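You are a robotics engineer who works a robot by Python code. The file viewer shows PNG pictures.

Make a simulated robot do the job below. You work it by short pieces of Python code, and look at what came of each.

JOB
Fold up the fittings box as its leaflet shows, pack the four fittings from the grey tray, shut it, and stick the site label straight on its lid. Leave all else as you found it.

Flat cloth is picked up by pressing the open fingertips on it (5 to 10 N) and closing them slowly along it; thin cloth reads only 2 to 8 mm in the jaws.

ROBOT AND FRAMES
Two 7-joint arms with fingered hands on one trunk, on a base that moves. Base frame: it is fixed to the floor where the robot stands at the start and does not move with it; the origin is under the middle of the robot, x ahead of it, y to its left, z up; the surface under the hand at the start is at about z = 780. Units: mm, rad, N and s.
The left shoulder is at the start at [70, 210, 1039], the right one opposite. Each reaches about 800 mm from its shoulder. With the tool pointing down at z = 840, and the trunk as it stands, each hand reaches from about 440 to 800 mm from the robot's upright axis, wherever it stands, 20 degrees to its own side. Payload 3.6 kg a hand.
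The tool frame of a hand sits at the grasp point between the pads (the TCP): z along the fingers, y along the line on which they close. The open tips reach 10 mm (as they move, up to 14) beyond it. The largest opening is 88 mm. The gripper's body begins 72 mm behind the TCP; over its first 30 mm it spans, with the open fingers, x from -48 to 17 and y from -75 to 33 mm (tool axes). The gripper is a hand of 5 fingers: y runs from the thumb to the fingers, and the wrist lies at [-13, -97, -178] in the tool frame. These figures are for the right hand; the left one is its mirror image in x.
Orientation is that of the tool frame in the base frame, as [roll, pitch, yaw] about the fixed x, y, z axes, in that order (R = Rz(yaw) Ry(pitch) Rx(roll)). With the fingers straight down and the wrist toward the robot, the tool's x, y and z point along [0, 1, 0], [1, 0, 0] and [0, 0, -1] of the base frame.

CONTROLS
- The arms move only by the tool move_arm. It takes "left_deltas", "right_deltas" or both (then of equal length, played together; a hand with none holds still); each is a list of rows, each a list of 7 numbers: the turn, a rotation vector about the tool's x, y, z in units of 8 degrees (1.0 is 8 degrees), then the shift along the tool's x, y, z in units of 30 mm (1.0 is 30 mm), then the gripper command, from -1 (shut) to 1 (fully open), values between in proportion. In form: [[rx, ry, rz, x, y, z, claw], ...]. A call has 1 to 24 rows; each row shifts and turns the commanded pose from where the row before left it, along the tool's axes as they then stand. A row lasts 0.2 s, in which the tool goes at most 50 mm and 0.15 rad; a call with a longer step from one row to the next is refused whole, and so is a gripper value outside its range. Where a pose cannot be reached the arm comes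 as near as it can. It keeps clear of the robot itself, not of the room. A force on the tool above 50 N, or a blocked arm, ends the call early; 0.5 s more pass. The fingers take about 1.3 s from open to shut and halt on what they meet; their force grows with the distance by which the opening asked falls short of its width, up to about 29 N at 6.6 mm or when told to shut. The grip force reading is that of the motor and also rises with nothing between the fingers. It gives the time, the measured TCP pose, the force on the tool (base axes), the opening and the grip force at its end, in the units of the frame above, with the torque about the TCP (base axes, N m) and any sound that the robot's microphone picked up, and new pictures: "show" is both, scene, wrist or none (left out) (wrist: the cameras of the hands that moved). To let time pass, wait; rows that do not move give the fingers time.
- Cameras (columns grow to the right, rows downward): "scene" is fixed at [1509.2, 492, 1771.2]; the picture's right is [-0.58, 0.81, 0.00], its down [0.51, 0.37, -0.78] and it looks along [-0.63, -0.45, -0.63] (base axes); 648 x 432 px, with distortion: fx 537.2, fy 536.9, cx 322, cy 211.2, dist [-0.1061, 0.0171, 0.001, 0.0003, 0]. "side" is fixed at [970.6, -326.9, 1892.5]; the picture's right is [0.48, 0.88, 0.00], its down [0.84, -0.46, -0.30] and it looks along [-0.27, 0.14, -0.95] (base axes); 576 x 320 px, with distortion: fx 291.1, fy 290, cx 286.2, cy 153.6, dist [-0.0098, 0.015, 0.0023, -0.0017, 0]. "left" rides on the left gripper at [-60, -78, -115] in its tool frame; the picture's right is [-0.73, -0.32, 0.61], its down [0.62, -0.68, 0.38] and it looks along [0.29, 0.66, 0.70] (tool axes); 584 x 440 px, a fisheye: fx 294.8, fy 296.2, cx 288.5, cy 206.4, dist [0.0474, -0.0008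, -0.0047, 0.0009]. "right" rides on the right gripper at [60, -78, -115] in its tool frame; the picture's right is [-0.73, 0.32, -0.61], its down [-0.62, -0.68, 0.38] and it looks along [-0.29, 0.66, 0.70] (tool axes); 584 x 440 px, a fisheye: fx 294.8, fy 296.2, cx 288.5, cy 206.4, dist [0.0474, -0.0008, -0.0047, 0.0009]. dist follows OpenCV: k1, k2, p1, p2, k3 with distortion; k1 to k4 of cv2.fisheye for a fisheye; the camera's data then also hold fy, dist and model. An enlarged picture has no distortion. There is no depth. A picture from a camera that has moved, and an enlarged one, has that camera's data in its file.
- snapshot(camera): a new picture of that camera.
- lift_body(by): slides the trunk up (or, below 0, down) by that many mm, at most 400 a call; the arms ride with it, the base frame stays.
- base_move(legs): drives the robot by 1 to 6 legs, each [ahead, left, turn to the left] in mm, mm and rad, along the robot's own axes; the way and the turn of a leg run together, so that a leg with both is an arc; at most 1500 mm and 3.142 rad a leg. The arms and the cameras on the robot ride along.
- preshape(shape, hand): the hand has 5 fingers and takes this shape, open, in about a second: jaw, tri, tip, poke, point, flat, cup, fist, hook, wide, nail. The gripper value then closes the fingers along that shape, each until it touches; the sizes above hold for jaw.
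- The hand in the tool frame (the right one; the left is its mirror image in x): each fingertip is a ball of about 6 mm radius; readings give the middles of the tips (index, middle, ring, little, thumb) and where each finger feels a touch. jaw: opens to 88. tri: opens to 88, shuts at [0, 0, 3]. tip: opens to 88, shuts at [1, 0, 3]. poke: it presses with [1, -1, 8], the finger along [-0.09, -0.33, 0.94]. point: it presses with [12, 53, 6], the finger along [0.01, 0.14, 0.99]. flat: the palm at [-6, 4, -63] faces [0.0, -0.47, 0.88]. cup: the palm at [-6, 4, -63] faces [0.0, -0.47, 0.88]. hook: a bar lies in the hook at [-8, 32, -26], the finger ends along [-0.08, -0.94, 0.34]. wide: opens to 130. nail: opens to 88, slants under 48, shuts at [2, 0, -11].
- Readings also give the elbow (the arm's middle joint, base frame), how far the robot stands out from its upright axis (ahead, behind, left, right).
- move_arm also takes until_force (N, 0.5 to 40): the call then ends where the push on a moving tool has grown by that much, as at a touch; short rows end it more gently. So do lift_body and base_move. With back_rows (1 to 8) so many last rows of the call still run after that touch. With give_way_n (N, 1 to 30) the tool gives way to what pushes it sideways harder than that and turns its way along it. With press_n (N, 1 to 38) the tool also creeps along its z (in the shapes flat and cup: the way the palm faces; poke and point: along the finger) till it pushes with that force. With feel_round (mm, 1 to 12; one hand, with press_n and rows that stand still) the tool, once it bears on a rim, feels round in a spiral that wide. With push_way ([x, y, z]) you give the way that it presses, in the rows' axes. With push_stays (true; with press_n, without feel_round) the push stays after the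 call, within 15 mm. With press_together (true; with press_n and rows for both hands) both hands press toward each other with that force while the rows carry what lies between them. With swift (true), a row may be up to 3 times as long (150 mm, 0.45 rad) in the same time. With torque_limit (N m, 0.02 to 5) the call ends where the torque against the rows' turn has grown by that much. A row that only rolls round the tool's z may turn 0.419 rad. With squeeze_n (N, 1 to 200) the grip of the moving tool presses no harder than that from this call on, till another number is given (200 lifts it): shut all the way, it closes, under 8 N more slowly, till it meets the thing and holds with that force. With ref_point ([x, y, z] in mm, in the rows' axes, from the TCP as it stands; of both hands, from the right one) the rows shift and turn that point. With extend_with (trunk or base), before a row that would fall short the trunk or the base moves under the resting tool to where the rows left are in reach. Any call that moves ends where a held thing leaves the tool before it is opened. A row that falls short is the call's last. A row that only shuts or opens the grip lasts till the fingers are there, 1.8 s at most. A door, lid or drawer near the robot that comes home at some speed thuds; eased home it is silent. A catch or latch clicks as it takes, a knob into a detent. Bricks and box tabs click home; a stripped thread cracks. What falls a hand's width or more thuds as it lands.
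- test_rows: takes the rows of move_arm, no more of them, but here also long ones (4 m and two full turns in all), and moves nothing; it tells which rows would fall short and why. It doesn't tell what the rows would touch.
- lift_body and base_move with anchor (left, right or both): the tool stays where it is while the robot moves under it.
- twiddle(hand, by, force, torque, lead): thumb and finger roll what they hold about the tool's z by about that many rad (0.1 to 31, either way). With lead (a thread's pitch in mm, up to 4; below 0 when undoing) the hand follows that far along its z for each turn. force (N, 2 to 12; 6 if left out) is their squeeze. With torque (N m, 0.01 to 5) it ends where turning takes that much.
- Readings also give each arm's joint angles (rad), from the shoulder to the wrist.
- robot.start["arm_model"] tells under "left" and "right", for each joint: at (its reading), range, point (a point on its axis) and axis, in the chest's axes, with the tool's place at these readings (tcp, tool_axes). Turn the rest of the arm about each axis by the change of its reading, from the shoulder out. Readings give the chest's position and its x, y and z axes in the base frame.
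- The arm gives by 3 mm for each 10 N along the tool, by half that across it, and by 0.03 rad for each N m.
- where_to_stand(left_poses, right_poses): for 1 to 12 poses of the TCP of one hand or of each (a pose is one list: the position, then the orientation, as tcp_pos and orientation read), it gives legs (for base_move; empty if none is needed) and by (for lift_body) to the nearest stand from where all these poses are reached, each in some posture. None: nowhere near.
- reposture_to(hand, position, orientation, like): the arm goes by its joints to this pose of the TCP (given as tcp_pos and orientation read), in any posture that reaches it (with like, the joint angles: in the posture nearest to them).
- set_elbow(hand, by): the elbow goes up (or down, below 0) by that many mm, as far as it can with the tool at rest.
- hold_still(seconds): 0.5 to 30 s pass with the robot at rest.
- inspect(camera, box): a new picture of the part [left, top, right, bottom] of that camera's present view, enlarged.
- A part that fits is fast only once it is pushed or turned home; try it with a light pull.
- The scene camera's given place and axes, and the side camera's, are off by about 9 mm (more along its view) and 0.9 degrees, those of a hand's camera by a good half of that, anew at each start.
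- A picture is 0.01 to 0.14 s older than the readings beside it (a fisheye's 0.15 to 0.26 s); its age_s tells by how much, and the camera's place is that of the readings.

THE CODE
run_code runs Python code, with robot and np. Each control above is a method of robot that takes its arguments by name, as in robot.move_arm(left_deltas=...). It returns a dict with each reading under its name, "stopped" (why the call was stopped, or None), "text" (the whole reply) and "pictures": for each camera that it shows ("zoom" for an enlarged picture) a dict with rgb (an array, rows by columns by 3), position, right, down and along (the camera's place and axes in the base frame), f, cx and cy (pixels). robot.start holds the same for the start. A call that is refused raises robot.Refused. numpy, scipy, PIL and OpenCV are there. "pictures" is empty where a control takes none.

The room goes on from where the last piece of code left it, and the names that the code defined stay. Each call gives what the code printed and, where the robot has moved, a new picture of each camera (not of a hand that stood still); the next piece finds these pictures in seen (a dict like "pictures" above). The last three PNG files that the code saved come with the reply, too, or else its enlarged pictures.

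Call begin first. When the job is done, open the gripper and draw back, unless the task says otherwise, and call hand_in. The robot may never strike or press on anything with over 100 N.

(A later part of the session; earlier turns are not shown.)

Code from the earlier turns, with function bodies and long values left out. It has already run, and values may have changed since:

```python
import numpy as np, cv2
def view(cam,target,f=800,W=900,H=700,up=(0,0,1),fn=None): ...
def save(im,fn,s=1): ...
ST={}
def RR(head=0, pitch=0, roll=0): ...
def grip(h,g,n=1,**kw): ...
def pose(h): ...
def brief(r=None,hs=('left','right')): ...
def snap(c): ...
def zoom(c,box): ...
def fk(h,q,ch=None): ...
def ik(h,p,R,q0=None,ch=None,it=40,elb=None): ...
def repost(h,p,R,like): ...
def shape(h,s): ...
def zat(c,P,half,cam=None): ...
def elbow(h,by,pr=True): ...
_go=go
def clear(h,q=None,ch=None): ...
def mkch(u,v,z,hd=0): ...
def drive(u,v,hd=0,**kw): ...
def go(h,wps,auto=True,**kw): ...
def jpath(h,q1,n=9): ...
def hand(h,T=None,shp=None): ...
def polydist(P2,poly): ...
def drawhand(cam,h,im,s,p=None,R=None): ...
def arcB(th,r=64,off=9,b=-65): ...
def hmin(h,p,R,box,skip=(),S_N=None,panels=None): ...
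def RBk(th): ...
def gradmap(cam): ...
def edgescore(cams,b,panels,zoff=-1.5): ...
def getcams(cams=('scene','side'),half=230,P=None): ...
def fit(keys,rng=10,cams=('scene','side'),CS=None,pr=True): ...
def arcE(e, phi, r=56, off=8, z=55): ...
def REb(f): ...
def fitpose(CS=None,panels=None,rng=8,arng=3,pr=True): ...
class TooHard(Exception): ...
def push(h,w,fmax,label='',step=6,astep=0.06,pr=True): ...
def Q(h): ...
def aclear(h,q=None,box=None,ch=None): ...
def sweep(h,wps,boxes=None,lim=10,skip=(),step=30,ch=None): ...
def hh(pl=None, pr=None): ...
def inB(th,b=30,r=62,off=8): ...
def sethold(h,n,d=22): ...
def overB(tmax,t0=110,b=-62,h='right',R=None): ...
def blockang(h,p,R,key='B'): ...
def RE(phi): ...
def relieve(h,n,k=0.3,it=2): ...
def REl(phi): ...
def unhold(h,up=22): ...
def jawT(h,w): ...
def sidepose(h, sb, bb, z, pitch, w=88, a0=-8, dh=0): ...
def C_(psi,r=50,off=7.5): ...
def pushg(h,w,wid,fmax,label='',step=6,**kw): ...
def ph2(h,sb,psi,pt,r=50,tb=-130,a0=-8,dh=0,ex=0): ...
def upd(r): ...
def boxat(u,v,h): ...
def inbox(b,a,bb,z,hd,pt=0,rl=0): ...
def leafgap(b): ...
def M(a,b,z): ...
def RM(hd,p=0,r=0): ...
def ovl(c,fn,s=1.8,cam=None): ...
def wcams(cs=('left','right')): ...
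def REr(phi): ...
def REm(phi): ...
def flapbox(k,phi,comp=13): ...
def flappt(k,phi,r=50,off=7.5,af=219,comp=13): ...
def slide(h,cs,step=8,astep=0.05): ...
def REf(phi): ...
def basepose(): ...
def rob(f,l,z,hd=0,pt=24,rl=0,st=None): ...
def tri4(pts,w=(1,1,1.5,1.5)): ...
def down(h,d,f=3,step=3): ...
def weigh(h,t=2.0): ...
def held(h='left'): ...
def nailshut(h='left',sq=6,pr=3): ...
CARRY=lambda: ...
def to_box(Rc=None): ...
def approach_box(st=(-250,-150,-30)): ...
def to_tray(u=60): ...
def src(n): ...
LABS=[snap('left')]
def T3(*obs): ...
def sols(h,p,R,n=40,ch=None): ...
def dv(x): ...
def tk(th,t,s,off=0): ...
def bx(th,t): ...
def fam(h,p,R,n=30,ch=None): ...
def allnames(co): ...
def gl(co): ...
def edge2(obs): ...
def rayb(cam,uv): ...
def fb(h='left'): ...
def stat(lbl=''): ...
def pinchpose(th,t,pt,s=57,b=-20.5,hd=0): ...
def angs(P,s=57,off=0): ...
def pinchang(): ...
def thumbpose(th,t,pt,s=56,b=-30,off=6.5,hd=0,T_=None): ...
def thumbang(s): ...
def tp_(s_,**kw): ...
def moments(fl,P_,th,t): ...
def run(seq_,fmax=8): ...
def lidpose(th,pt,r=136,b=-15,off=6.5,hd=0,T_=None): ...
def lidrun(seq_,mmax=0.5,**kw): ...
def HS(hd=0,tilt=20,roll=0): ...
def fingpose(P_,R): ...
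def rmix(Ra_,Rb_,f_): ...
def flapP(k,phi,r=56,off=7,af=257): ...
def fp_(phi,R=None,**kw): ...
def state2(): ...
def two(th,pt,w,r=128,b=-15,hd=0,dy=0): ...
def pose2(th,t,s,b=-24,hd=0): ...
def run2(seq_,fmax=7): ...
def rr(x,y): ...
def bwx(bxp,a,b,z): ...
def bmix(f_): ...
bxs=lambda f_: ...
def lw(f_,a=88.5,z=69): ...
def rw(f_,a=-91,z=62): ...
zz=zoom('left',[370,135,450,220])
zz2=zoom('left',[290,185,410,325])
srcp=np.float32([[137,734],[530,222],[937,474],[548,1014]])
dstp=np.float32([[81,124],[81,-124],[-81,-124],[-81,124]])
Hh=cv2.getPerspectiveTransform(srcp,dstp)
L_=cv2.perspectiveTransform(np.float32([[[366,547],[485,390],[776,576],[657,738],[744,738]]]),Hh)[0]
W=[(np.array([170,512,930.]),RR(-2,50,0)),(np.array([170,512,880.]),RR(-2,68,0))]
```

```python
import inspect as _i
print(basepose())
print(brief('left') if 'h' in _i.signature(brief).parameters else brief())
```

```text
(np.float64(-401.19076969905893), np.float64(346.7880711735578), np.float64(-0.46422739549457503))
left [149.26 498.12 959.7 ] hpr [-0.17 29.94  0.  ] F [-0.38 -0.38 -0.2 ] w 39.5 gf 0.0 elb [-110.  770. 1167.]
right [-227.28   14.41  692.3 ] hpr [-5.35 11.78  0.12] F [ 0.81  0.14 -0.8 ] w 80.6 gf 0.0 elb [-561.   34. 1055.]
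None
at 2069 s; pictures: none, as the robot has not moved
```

```python
import dis
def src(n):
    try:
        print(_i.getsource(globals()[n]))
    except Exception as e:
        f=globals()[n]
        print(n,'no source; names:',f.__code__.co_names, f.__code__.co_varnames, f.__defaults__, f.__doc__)
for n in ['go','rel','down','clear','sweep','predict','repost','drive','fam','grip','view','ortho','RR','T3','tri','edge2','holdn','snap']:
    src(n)
```

```text
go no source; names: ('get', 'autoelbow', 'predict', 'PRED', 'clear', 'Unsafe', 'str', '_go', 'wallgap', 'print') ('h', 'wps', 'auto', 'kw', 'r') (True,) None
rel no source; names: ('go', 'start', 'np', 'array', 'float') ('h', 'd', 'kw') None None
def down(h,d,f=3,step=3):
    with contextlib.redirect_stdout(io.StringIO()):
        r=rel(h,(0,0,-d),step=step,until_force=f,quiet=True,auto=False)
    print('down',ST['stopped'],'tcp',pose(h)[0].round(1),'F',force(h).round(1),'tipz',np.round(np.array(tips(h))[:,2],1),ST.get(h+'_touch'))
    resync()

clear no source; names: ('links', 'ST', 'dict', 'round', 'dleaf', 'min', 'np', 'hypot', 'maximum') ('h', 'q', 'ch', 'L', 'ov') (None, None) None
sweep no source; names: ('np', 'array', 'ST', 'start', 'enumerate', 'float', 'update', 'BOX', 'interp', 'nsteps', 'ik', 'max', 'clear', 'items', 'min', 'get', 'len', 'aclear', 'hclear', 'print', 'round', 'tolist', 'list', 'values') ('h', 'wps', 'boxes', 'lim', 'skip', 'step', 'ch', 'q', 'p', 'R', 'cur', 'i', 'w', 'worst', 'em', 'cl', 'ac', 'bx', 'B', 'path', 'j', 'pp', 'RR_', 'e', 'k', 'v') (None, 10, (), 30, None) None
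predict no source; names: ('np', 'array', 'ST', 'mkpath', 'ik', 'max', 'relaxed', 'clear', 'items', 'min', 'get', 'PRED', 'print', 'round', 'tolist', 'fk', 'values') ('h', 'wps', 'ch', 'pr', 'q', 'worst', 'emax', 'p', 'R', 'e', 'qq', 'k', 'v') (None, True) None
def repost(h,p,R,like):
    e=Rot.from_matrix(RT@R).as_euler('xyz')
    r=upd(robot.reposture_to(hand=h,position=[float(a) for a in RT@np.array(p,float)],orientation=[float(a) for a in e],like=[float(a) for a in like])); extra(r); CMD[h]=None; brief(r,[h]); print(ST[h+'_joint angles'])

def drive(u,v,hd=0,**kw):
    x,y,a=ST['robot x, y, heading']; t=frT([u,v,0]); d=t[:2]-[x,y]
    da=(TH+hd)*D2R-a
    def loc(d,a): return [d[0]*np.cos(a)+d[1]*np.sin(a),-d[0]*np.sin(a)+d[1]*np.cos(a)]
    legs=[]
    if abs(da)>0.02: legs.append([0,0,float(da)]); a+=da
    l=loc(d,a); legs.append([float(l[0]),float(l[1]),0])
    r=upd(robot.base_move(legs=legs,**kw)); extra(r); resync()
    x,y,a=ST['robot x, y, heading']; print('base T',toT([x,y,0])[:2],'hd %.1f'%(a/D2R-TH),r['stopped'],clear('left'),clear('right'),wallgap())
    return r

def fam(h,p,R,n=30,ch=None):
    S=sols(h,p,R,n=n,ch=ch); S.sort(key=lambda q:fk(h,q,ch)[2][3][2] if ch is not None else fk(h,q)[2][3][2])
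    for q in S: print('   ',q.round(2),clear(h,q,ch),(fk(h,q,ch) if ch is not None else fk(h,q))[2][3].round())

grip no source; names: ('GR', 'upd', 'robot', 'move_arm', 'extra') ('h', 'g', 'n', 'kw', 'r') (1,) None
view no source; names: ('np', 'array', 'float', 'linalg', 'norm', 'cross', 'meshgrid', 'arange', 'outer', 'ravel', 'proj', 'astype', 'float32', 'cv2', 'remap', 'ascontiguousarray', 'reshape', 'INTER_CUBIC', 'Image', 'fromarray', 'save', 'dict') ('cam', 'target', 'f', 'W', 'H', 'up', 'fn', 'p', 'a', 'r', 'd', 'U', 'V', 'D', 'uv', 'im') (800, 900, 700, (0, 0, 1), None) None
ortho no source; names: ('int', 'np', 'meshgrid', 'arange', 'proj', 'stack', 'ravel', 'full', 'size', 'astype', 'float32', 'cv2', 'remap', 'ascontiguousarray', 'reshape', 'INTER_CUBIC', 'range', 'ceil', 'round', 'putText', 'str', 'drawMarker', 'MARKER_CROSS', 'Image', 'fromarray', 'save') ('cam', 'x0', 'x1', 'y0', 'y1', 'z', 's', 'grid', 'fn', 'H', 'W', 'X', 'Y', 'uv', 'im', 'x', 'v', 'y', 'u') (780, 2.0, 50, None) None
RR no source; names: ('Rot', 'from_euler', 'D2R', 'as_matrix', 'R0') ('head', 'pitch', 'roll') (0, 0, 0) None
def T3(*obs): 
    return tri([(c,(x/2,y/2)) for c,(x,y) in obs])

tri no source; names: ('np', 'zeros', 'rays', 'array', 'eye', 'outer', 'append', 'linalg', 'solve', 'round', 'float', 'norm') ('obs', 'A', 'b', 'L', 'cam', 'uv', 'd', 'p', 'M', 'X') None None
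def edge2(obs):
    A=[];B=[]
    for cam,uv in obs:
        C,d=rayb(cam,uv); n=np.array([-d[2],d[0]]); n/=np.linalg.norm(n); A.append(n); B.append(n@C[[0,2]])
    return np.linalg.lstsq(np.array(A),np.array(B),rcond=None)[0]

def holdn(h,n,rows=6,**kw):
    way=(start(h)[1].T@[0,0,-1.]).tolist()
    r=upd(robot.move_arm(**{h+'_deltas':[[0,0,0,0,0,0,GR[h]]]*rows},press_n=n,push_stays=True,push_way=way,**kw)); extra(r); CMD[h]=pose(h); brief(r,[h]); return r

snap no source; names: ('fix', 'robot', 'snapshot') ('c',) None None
at 2069 s; pictures: none, as the robot has not moved
```

```python
cl=snap('left'); cs=snap('scene'); cd=snap('side')
save(cl['rgb'],'l.png',2); save(cs['rgb'],'s.png',2); save(cd['rgb'],'d.png',2)
print(cl.keys())
```

```text
dict_keys(['position', 'right', 'down', 'along', 'f', 'cx', 'cy', 'fy', 'dist', 'model', 'age_s', 'rgb', 'raw', 'name'])
at 2069 s; pictures: l.png, s.png, d.png
```

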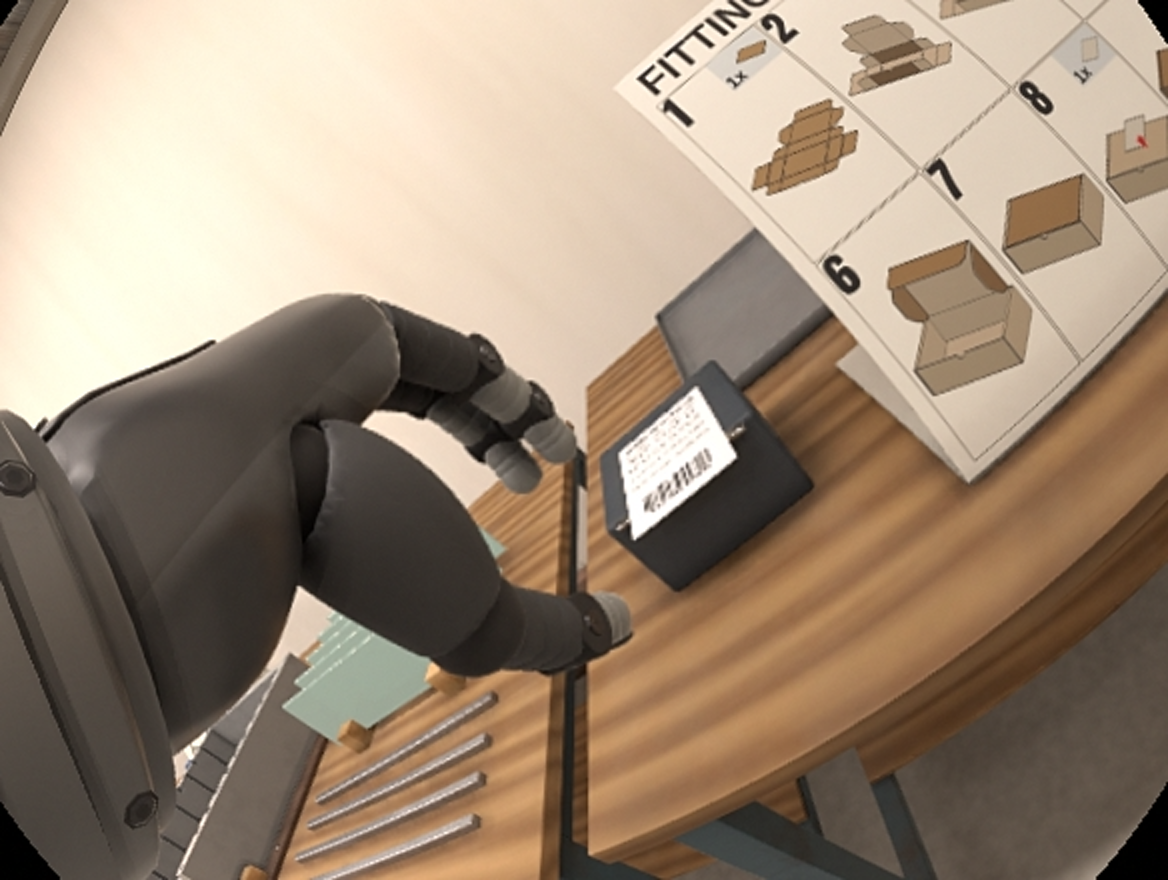

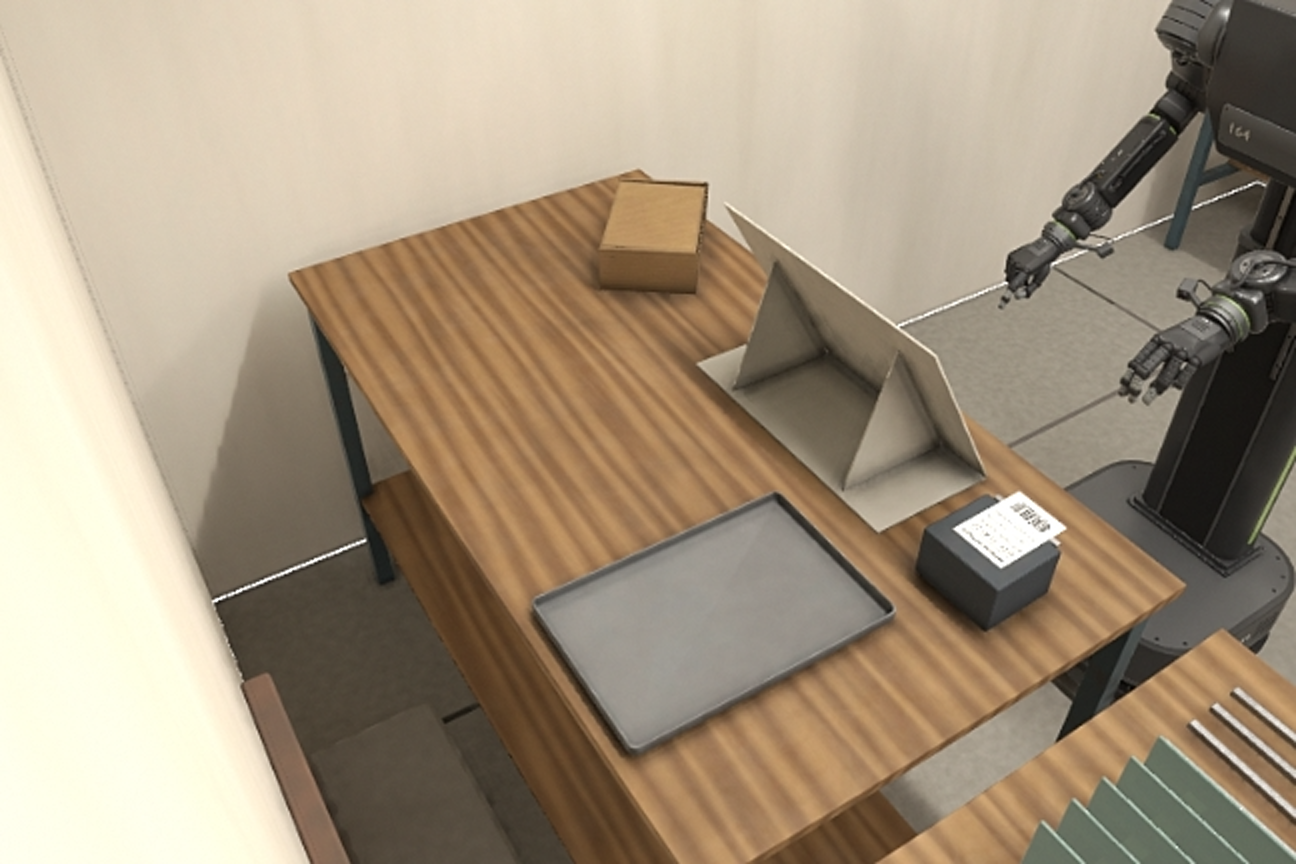

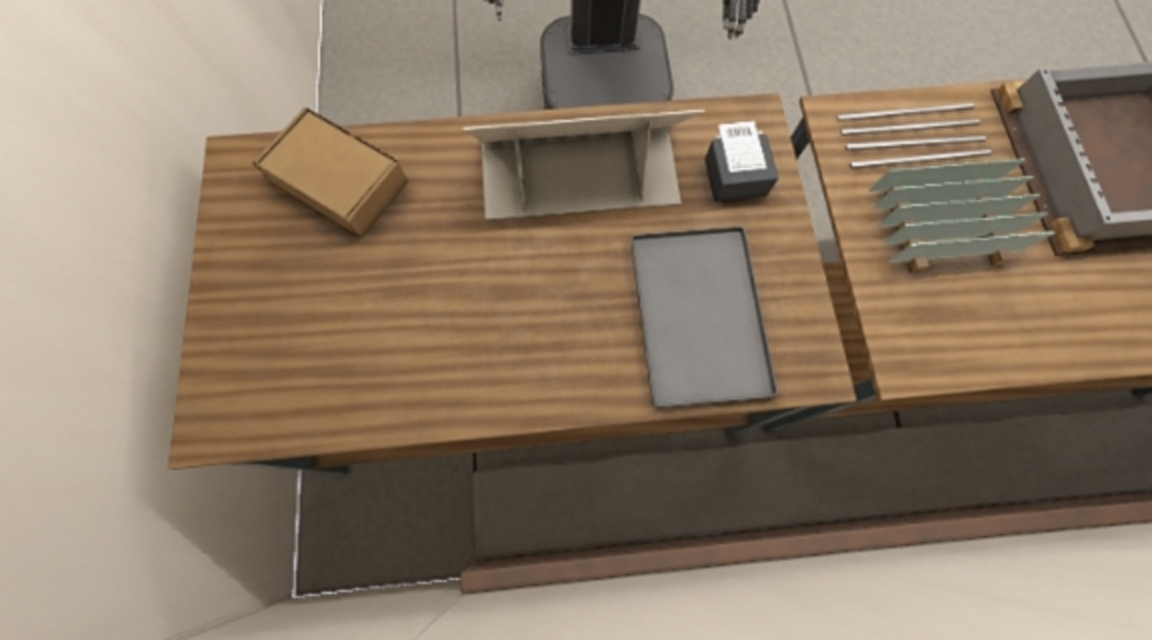

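```python
print([k for k in ST.keys()])
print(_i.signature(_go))
for st in [(-260,350,1229),(-300,330,1229),(-300,330,1150),(-330,330,1150)]:
    ch=mkch(st[0],st[1],st[2],0)
    print(st)
    fam('left',np.array([315,512,851.]),RR(-2,70,0),ch=ch)
print(mkch(-401,347,1229,0))
print(ST.get('chest'))
```

```text
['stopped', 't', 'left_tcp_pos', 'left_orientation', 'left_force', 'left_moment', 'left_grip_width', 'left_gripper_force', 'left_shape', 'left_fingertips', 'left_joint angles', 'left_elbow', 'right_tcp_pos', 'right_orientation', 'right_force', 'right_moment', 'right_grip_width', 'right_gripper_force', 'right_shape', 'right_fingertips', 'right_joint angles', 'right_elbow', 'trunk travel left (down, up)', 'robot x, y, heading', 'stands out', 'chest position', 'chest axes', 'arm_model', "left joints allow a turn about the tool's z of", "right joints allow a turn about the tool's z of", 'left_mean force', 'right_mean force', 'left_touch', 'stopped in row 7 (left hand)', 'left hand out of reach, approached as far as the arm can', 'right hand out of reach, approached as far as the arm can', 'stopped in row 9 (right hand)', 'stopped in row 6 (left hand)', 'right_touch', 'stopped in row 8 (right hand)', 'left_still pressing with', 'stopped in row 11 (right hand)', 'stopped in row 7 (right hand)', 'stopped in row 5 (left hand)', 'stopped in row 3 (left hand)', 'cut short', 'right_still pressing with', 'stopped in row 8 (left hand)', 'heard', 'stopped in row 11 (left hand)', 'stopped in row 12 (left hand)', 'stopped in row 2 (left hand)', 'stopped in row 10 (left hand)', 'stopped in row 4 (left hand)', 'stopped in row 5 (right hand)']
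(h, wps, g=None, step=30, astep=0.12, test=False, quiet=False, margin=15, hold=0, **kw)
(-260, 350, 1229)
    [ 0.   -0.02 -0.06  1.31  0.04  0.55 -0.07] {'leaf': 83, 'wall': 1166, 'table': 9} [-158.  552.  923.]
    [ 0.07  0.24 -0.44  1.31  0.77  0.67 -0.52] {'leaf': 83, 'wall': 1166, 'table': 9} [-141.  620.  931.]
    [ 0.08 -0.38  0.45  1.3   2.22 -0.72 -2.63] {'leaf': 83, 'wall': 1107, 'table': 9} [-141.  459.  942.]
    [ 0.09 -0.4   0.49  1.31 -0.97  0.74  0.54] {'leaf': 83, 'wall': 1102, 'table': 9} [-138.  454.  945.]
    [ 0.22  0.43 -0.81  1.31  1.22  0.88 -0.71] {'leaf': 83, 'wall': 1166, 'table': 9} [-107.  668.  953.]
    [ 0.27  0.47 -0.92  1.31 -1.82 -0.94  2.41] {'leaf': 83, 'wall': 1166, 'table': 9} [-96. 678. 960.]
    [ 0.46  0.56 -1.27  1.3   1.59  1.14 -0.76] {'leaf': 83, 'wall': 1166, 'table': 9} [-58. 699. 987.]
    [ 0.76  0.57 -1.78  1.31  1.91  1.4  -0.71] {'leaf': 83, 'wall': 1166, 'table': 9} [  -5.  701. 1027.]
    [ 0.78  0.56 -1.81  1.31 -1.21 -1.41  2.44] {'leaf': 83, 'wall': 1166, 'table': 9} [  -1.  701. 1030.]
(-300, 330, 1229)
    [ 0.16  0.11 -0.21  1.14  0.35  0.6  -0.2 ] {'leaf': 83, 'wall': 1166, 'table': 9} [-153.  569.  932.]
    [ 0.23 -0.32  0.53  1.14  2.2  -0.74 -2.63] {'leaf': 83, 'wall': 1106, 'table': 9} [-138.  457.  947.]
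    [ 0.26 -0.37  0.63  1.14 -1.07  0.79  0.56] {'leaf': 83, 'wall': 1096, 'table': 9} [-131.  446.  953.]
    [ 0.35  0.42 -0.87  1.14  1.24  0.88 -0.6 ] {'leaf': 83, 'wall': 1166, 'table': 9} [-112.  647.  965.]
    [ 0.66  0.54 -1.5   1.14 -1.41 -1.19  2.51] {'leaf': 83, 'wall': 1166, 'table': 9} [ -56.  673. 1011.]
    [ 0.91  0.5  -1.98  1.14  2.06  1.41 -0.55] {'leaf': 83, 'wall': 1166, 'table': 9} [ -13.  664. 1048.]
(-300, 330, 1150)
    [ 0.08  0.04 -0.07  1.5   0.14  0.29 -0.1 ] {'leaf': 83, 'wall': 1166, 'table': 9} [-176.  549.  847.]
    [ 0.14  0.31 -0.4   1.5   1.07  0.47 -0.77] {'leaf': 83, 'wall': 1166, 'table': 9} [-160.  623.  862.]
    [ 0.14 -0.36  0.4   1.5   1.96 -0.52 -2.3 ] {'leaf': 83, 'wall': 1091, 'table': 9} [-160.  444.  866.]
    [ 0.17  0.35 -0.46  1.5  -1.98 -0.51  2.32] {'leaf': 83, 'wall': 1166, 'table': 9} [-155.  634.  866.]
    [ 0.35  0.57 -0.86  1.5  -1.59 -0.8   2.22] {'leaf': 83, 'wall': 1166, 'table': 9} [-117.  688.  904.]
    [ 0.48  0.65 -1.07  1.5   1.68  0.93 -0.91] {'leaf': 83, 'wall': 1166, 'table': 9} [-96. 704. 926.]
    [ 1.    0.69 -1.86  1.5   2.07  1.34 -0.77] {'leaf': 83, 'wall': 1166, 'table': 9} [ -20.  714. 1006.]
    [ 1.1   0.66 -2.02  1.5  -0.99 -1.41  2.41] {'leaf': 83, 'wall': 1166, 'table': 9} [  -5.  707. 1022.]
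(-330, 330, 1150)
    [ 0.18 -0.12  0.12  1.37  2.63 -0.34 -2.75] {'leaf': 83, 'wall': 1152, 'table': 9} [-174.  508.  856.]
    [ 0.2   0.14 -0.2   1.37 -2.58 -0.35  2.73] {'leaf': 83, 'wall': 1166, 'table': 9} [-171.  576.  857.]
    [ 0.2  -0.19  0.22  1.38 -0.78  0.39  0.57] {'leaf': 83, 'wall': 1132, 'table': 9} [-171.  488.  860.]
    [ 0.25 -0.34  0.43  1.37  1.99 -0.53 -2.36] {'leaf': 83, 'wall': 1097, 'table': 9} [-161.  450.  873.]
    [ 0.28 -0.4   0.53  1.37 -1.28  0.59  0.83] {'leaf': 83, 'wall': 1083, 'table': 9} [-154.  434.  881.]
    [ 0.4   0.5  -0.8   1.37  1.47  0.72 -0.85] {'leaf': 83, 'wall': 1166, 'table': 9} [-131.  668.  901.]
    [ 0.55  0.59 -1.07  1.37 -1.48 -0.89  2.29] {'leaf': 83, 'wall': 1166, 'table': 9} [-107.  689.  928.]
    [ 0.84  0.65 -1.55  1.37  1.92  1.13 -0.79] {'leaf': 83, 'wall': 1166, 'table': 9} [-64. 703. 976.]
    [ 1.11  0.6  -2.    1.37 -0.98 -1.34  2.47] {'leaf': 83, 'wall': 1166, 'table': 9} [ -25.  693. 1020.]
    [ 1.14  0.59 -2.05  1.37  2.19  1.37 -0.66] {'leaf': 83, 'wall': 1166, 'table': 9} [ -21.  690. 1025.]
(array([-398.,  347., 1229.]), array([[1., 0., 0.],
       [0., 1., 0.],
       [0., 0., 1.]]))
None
at 2069 s; pictures: none, as the robot has not moved
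```

```python
r=go('left',[(np.array([60,530,960.]),RR(0,30,0))])
print(ST['left_joint angles'])
fam('left',np.array([60,530,920.]),RR(0,62,0))
```

```text
left [ 57.75 529.73 957.8 ] hpr [-0.18 30.06  0.13] F [ 0.19 -0.68  0.5 ] w 39.5 gf 0.1 elb [-162.  814. 1166.]
[1.272, 1.063, -1.96, 2.417, -0.241, -1.375, 1.81]
    [-0.45  0.02 -0.07  2.04 -2.6  -0.15  2.59] {'leaf': 249, 'wall': 1179, 'table': 258} [-433.  566.  939.]
    [-0.43  0.13 -0.14  2.04 -2.12 -0.23  2.16] {'leaf': 249, 'wall': 1179, 'table': 258} [-429.  597.  939.]
    [-0.43 -0.29  0.14  2.04  1.96 -0.3  -2.14] {'leaf': 249, 'wall': 1121, 'table': 258} [-426.  477.  948.]
    [-0.41 -0.4   0.23  2.04 -1.35  0.41  1.11] {'leaf': 249, 'wall': 1093, 'table': 258} [-416.  447.  956.]
    [-0.19  0.68 -0.65  2.04  1.64  0.84 -1.27] {'leaf': 249, 'wall': 1179, 'table': 258} [-350.  740.  979.]
    [ 2.97  2.45  2.47  2.04 -1.49 -0.86  1.88] {'leaf': 249, 'wall': 1179, 'table': 258} [-347.  742.  980.]
    [ 0.12  0.87 -1.06  2.04  1.78  1.14 -1.21] {'leaf': 249, 'wall': 1179, 'table': 258} [-286.  778. 1015.]
    [ 0.49  0.94 -1.51  2.04 -1.24 -1.38  2.  ] {'leaf': 249, 'wall': 1179, 'table': 258} [-229.  790. 1048.]
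    [ 0.53  0.94 -1.56  2.04  1.92  1.4  -1.14] {'leaf': 249, 'wall': 1179, 'table': 258} [-223.  790. 1052.]
at 2071 s; pictures: scene, left, side
```

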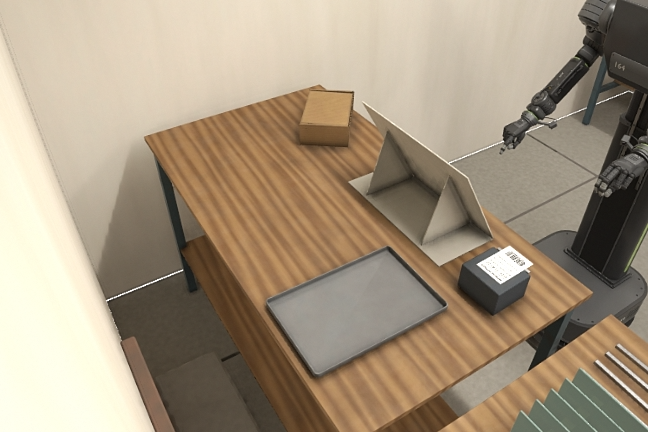

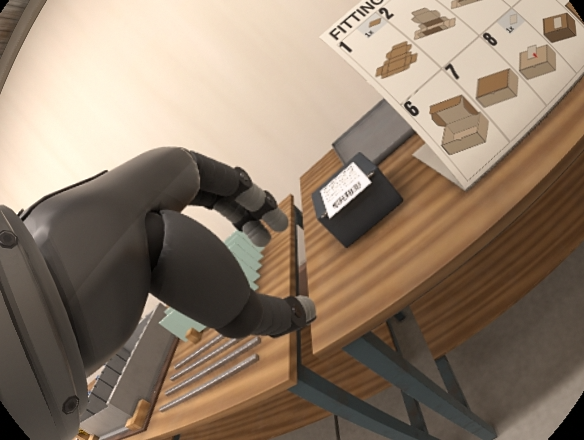

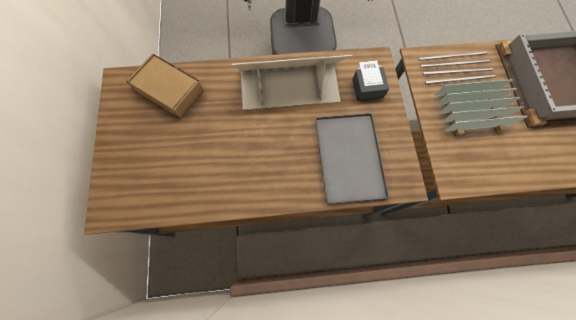

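```python
p=np.array([70,530,900.]);R=RR(0,70,0)
q,e=ik('left',p,R,q0=np.array([-0.35,0.03,-0.05,1.9,0.1,0.3,0]))[:2]
print(np.round(q,2),e)
jpath('left',q)
```

```text
[-0.39 -0.02 -0.03  1.84  0.04  0.42 -0.08] 4.086097384639575e-05
  tip [-720.  541.  189.] tcp [ 56. 530. 961.] {'leaf': 270, 'wall': 1179, 'table': 314}
  tip [-666.  460.  176.] tcp [ 54. 440. 949.] {'leaf': 237, 'wall': 1130, 'table': 301}
  tip [-625.  385.  185.] tcp [ 45. 360. 956.] {'leaf': 244, 'wall': 1066, 'table': 297}
  tip [-595.  333.  212.] tcp [ 42. 301. 980.] {'leaf': 259, 'wall': 1007, 'table': 295}
  tip [-574.  319.  244.] tcp [  53.  275. 1009.] {'leaf': 263, 'wall': 981, 'table': 290}
  tip [-565.  345.  265.] tcp [  77.  287. 1026.] {'leaf': 251, 'wall': 993, 'table': 273}
  tip [-578.  405.  257.] tcp [ 104.  339. 1016.] {'leaf': 223, 'wall': 1045, 'table': 245}
  tip [-625.  479.  212.] tcp [110. 425. 971.] {'leaf': 197, 'wall': 1120, 'table': 219}
  tip [-718.  542.  140.] tcp [ 70. 530. 900.] {'leaf': 233, 'wall': 1179, 'table': 231}
at 2071 s; pictures: none, as the robot has not moved
```

```python
try:
    repost('left',p,R,q)
except Exception as e:
    print('ERR',e)
print(clear('left'))
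```

```text
ERR it found no way there; nothing moved
{'leaf': 270, 'wall': 1179, 'table': 314}
at 2071 s; pictures: scene, side
```

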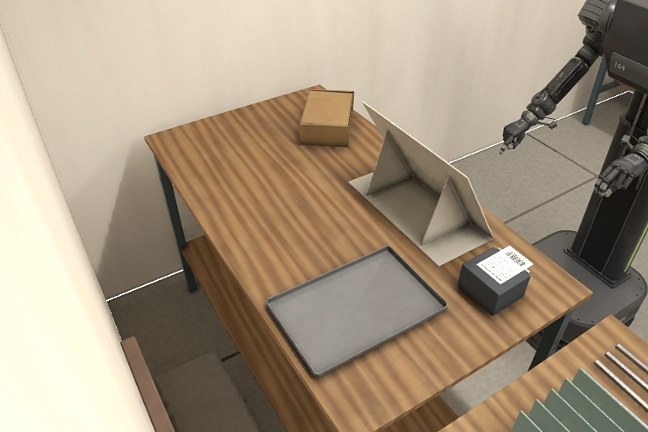

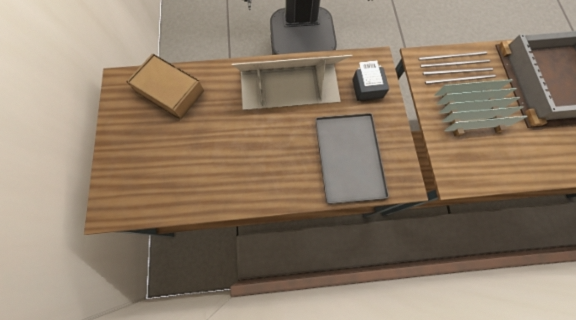

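```python
elbow('left',-240)
print(ST['left_joint angles'])
```

```text
left elbow -> [-358.  637.  930.] {'leaf': 270, 'wall': 1180, 'table': 313}
[-0.204, 0.283, -0.192, 2.412, -0.159, -1.038, 0.394]
at 2073 s; pictures: scene, side
```

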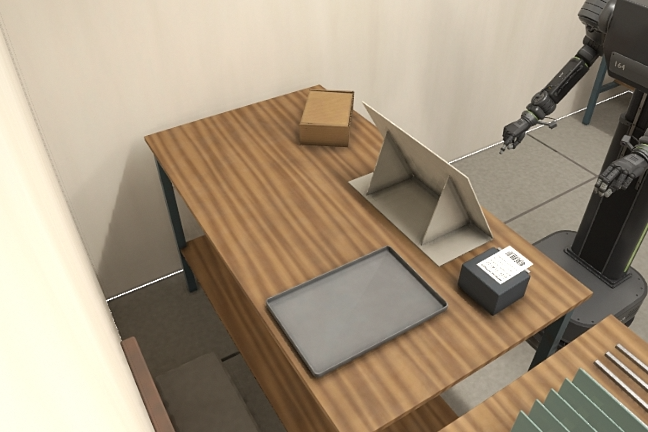

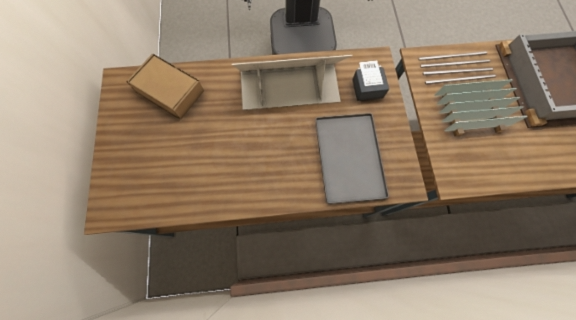

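```python
jpath('left',q)
try:
    repost('left',p,R,q)
except Exception as e:
    print('ERR',e)
print(clear('left'))
```

```text
tip [-720.  541.  188.] tcp [ 56. 530. 960.] {'leaf': 270, 'wall': 1180, 'table': 313}
  tip [-705.  541.  181.] tcp [ 70. 522. 952.] {'leaf': 252, 'wall': 1179, 'table': 294}
  tip [-693.  541.  176.] tcp [ 80. 516. 944.] {'leaf': 237, 'wall': 1178, 'table': 277}
  tip [-686.  541.  170.] tcp [ 88. 512. 937.] {'leaf': 227, 'wall': 1178, 'table': 262}
  tip [-683.  541.  165.] tcp [ 92. 510. 930.] {'leaf': 220, 'wall': 1178, 'table': 248}
  tip [-685.  542.  159.] tcp [ 92. 512. 923.] {'leaf': 217, 'wall': 1178, 'table': 238}
  tip [-691.  542.  154.] tcp [ 89. 515. 916.] {'leaf': 218, 'wall': 1178, 'table': 232}
  tip [-703.  542.  148.] tcp [ 81. 521. 908.] {'leaf': 224, 'wall': 1178, 'table': 230}
  tip [-719.  541.  141.] tcp [ 69. 529. 901.] {'leaf': 234, 'wall': 1178, 'table': 232}
ERR it found no way there; nothing moved
{'leaf': 270, 'wall': 1180, 'table': 313}
at 2073 s; pictures: scene, side
```

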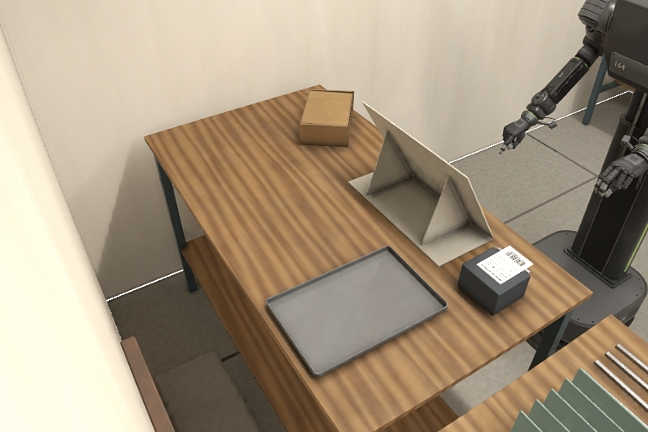

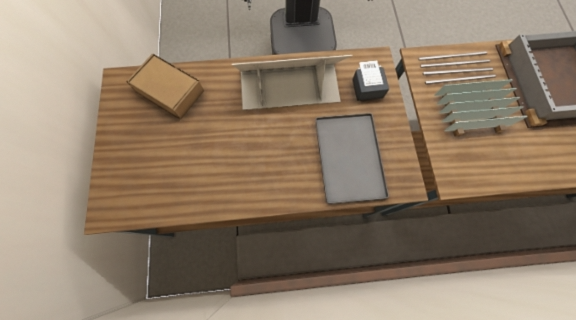

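```python
p=np.array([150,540,900.]);R=RR(0,70,0)
fam('left',p,R,n=40)
r=go('left',[(p,R)],test=True,auto=False)
print(r['text'] if isinstance(r,dict) else r)
```

```text
[-0.13 -0.03  0.02  1.62 -0.06  0.37  0.03] {'leaf': 184, 'wall': 1189, 'table': 159} [-338.  550.  921.]
    [-0.11  0.18 -0.2   1.62  0.65  0.44 -0.52] {'leaf': 184, 'wall': 1189, 'table': 159} [-332.  609.  925.]
    [-0.05  0.36 -0.4   1.62 -2.09 -0.59  2.36] {'leaf': 184, 'wall': 1189, 'table': 159} [-315.  656.  937.]
    [-0.04  0.38 -0.43  1.62  1.09  0.61 -0.8 ] {'leaf': 184, 'wall': 1189, 'table': 159} [-313.  661.  938.]
    [-0.05 -0.39  0.41  1.62  2.08 -0.59 -2.4 ] {'leaf': 184, 'wall': 1101, 'table': 159} [-316.  453.  940.]
    [-0.04 -0.4   0.42  1.62 -1.08  0.6   0.76] {'leaf': 184, 'wall': 1098, 'table': 159} [-315.  450.  941.]
    [ 0.22  0.66 -0.92  1.62  1.53  0.97 -0.93] {'leaf': 184, 'wall': 1189, 'table': 159} [-255.  729.  982.]
    [ 0.71  0.77 -1.64  1.62  1.88  1.37 -0.87] {'leaf': 184, 'wall': 1189, 'table': 159} [-173.  752. 1046.]
predict left worst {'leaf': 184, 'wall': 1150, 'table': 159} end {'leaf': 184, 'wall': 1150, 'table': 159} err 0.001 q [-0.11, -0.19, 0.18, 1.62, -0.59, 0.43, 0.44] elbow [-334.  506.  925.]
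['every row is in reach']
every row is in reach
left fingertips at the last pose, as now bent (base frame): [[362.0, 424.0, 924.0], [367.0, 437.0, 924.0], [321.0, 473.0, 911.0], [319.0, 483.0, 912.0], [348.0, 438.0, 874.0]]
at 2073 s; pictures: scene, side
```

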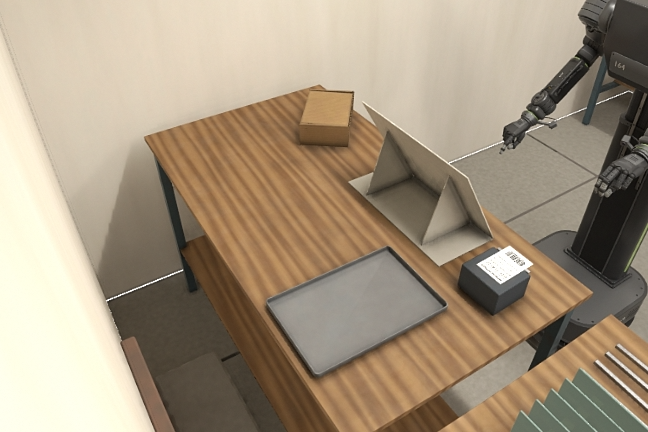

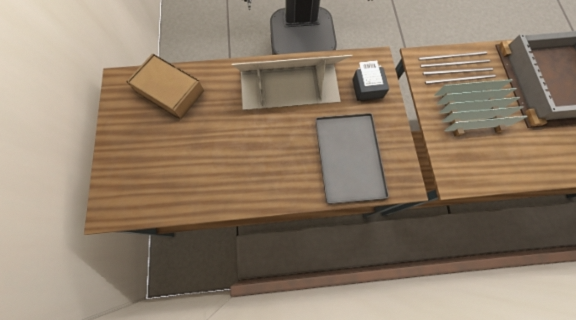

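```python
r=go('left',[(p,R)],auto=False)
print(ST['left_joint angles'],clear('left'))
```

```text
left [150.64 541.17 899.5 ] hpr [-0.52 70.28  0.68] F [ 0.18  0.08 -0.8 ] w 39.5 gf 0.1 elb [-333.  516.  925.]
[-0.124, -0.152, 0.136, 1.628, -0.466, 0.408, 0.344] {'leaf': 185, 'wall': 1160, 'table': 161}
at 2075 s; pictures: scene, left, side
```

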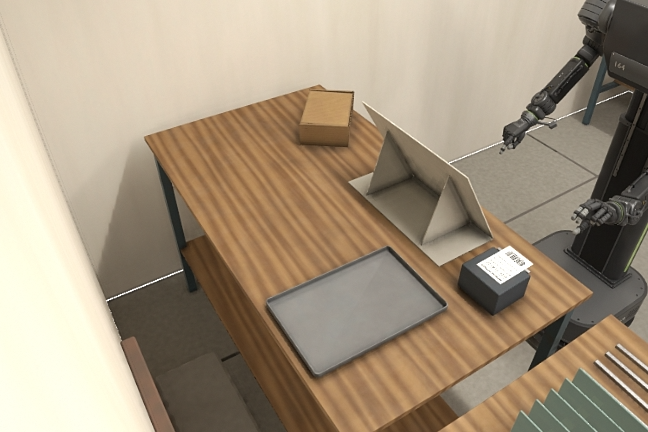

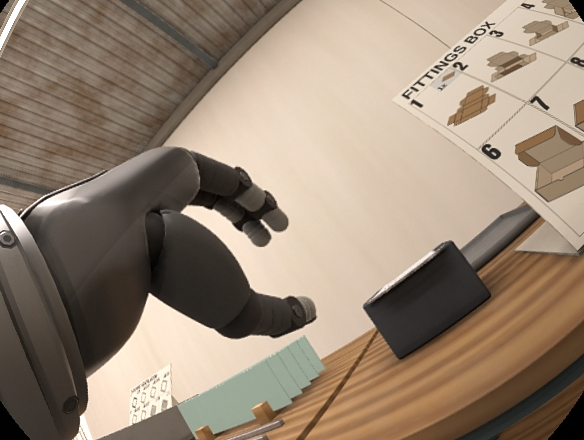

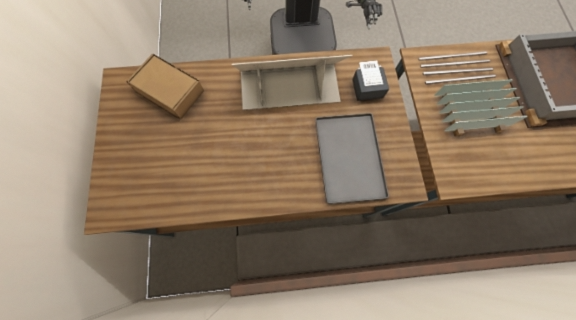

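```python
robot.hold_still(seconds=0.5); LABS.append(snap('left'))
r=go('left',[(np.array([120,530,915.]),RR(0,68,0))],auto=False)
drive(-290,347,0)
brief()
robot.hold_still(seconds=0.5); c=snap('left'); LABS.append(c)
z=zat('left',np.array([330,512,851.]),60)
print(type(z))
save(c['rgb'],'l.png',2)
view(c,np.array([340,512,845.]),f=1400,W=1000,H=700,fn='v.png')
```

```text
left [120.16 530.26 918.1 ] hpr [ 0.07 67.76  0.3 ] F [-0.53  0.21  0.1 ] w 39.5 gf 0.0 elb [-372.  523.  927.]
base T [-286.07  349.07] hd -0.6 None {'leaf': 137, 'wall': 1168, 'table': 115} {'leaf': 357, 'wall': 681, 'table': 343} 701
left [231.15 528.99 917.1 ] hpr [-0.11 67.99  0.31] F [ 0.74 -0.44 -0.4 ] w 39.5 gf 0.1 elb [-262.  528.  926.]
right [-116.2    13.18  692.9 ] hpr [-5.49 11.89  0.  ] F [-0.09  0.94 -0.3 ] w 80.6 gf 0.0 elb [-452.   36. 1057.]
<class 'dict'>
at 2079 s; pictures: scene, right, left, side, l.png, v.png
```

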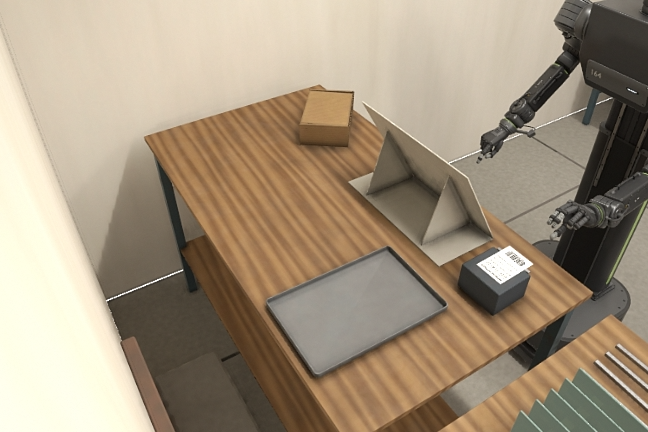

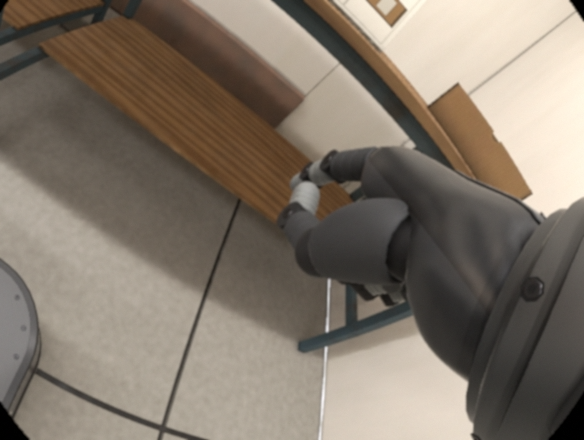

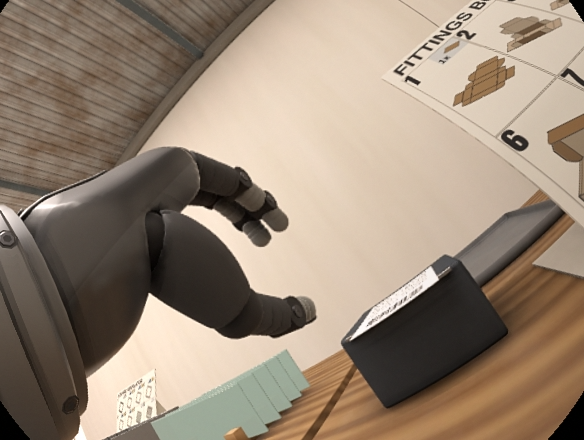

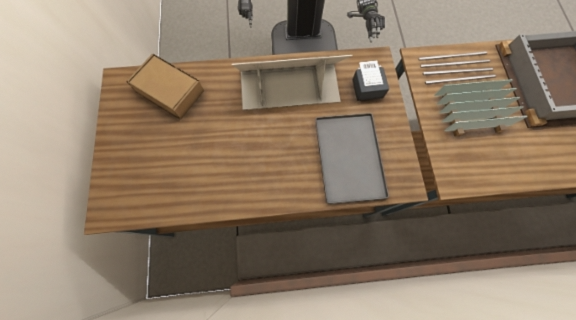

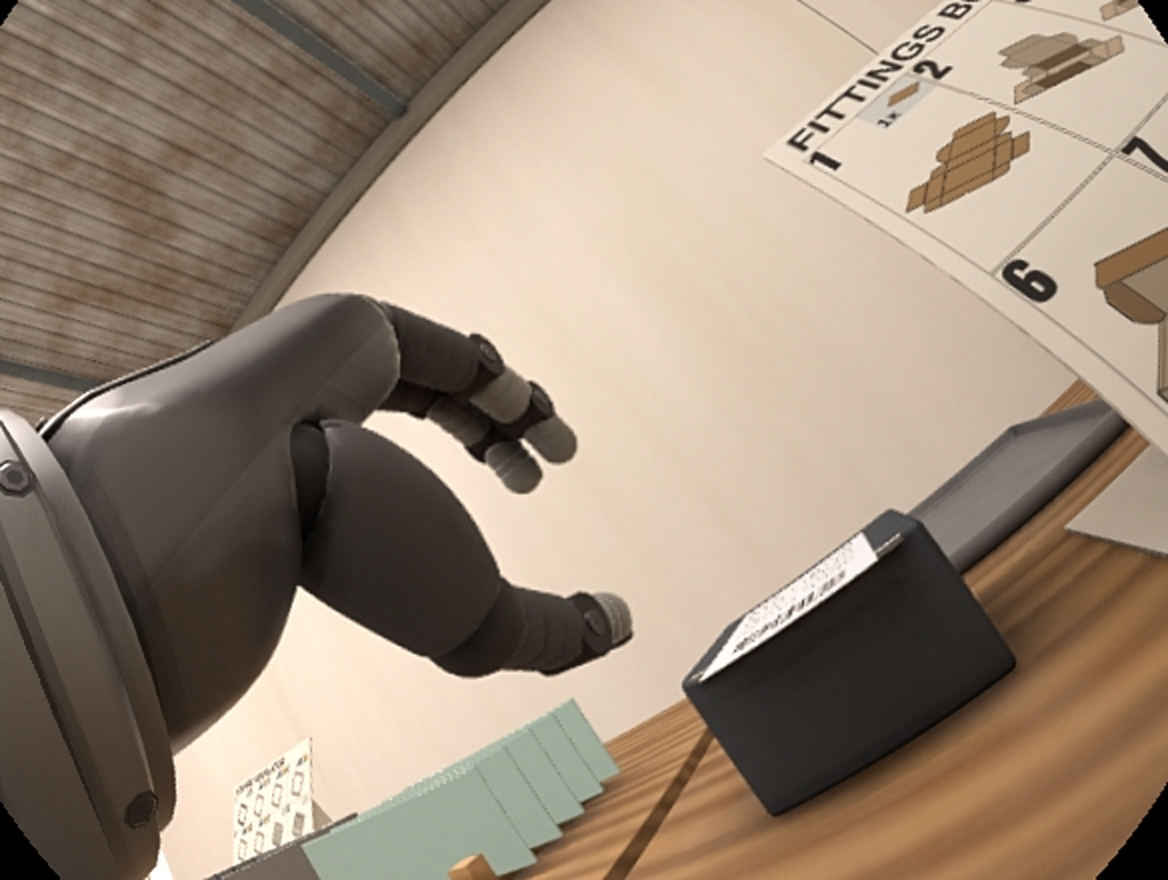

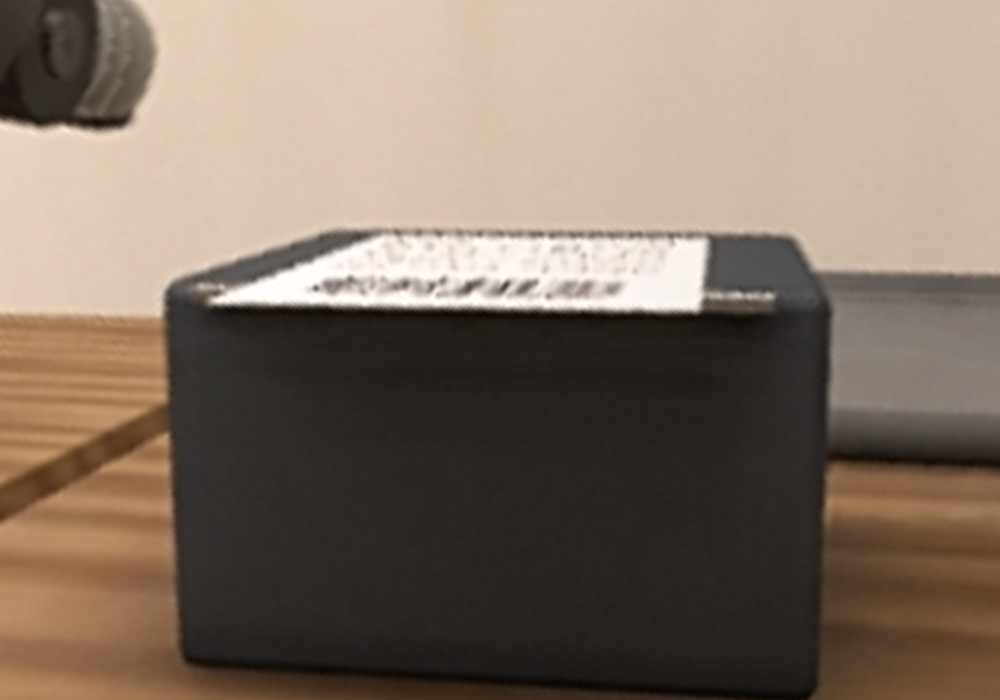

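```python
V1=view(LABS[-1],np.array([340,512,845.]),f=1400,W=1000,H=700)
V2=view(cl,np.array([350,512,845.]),f=2000,W=1000,H=700,fn='v2.png')
print(V1.keys(), V1['position'],V2['position'])
print(z.keys(), z['position'])
save(z['rgb'],'z.png',1.5)
```

```text
dict_keys(['position', 'right', 'down', 'along', 'f', 'cx', 'cy', 'rgb']) [ 97.03 466.72 889.37] [  26.29  437.07 1020.14]
dict_keys(['position', 'right', 'down', 'along', 'f', 'cx', 'cy', 'age_s', 'rgb', 'raw', 'name']) [ 97.03 466.72 889.37]
at 2079 s; pictures: v2.png, z.png
```

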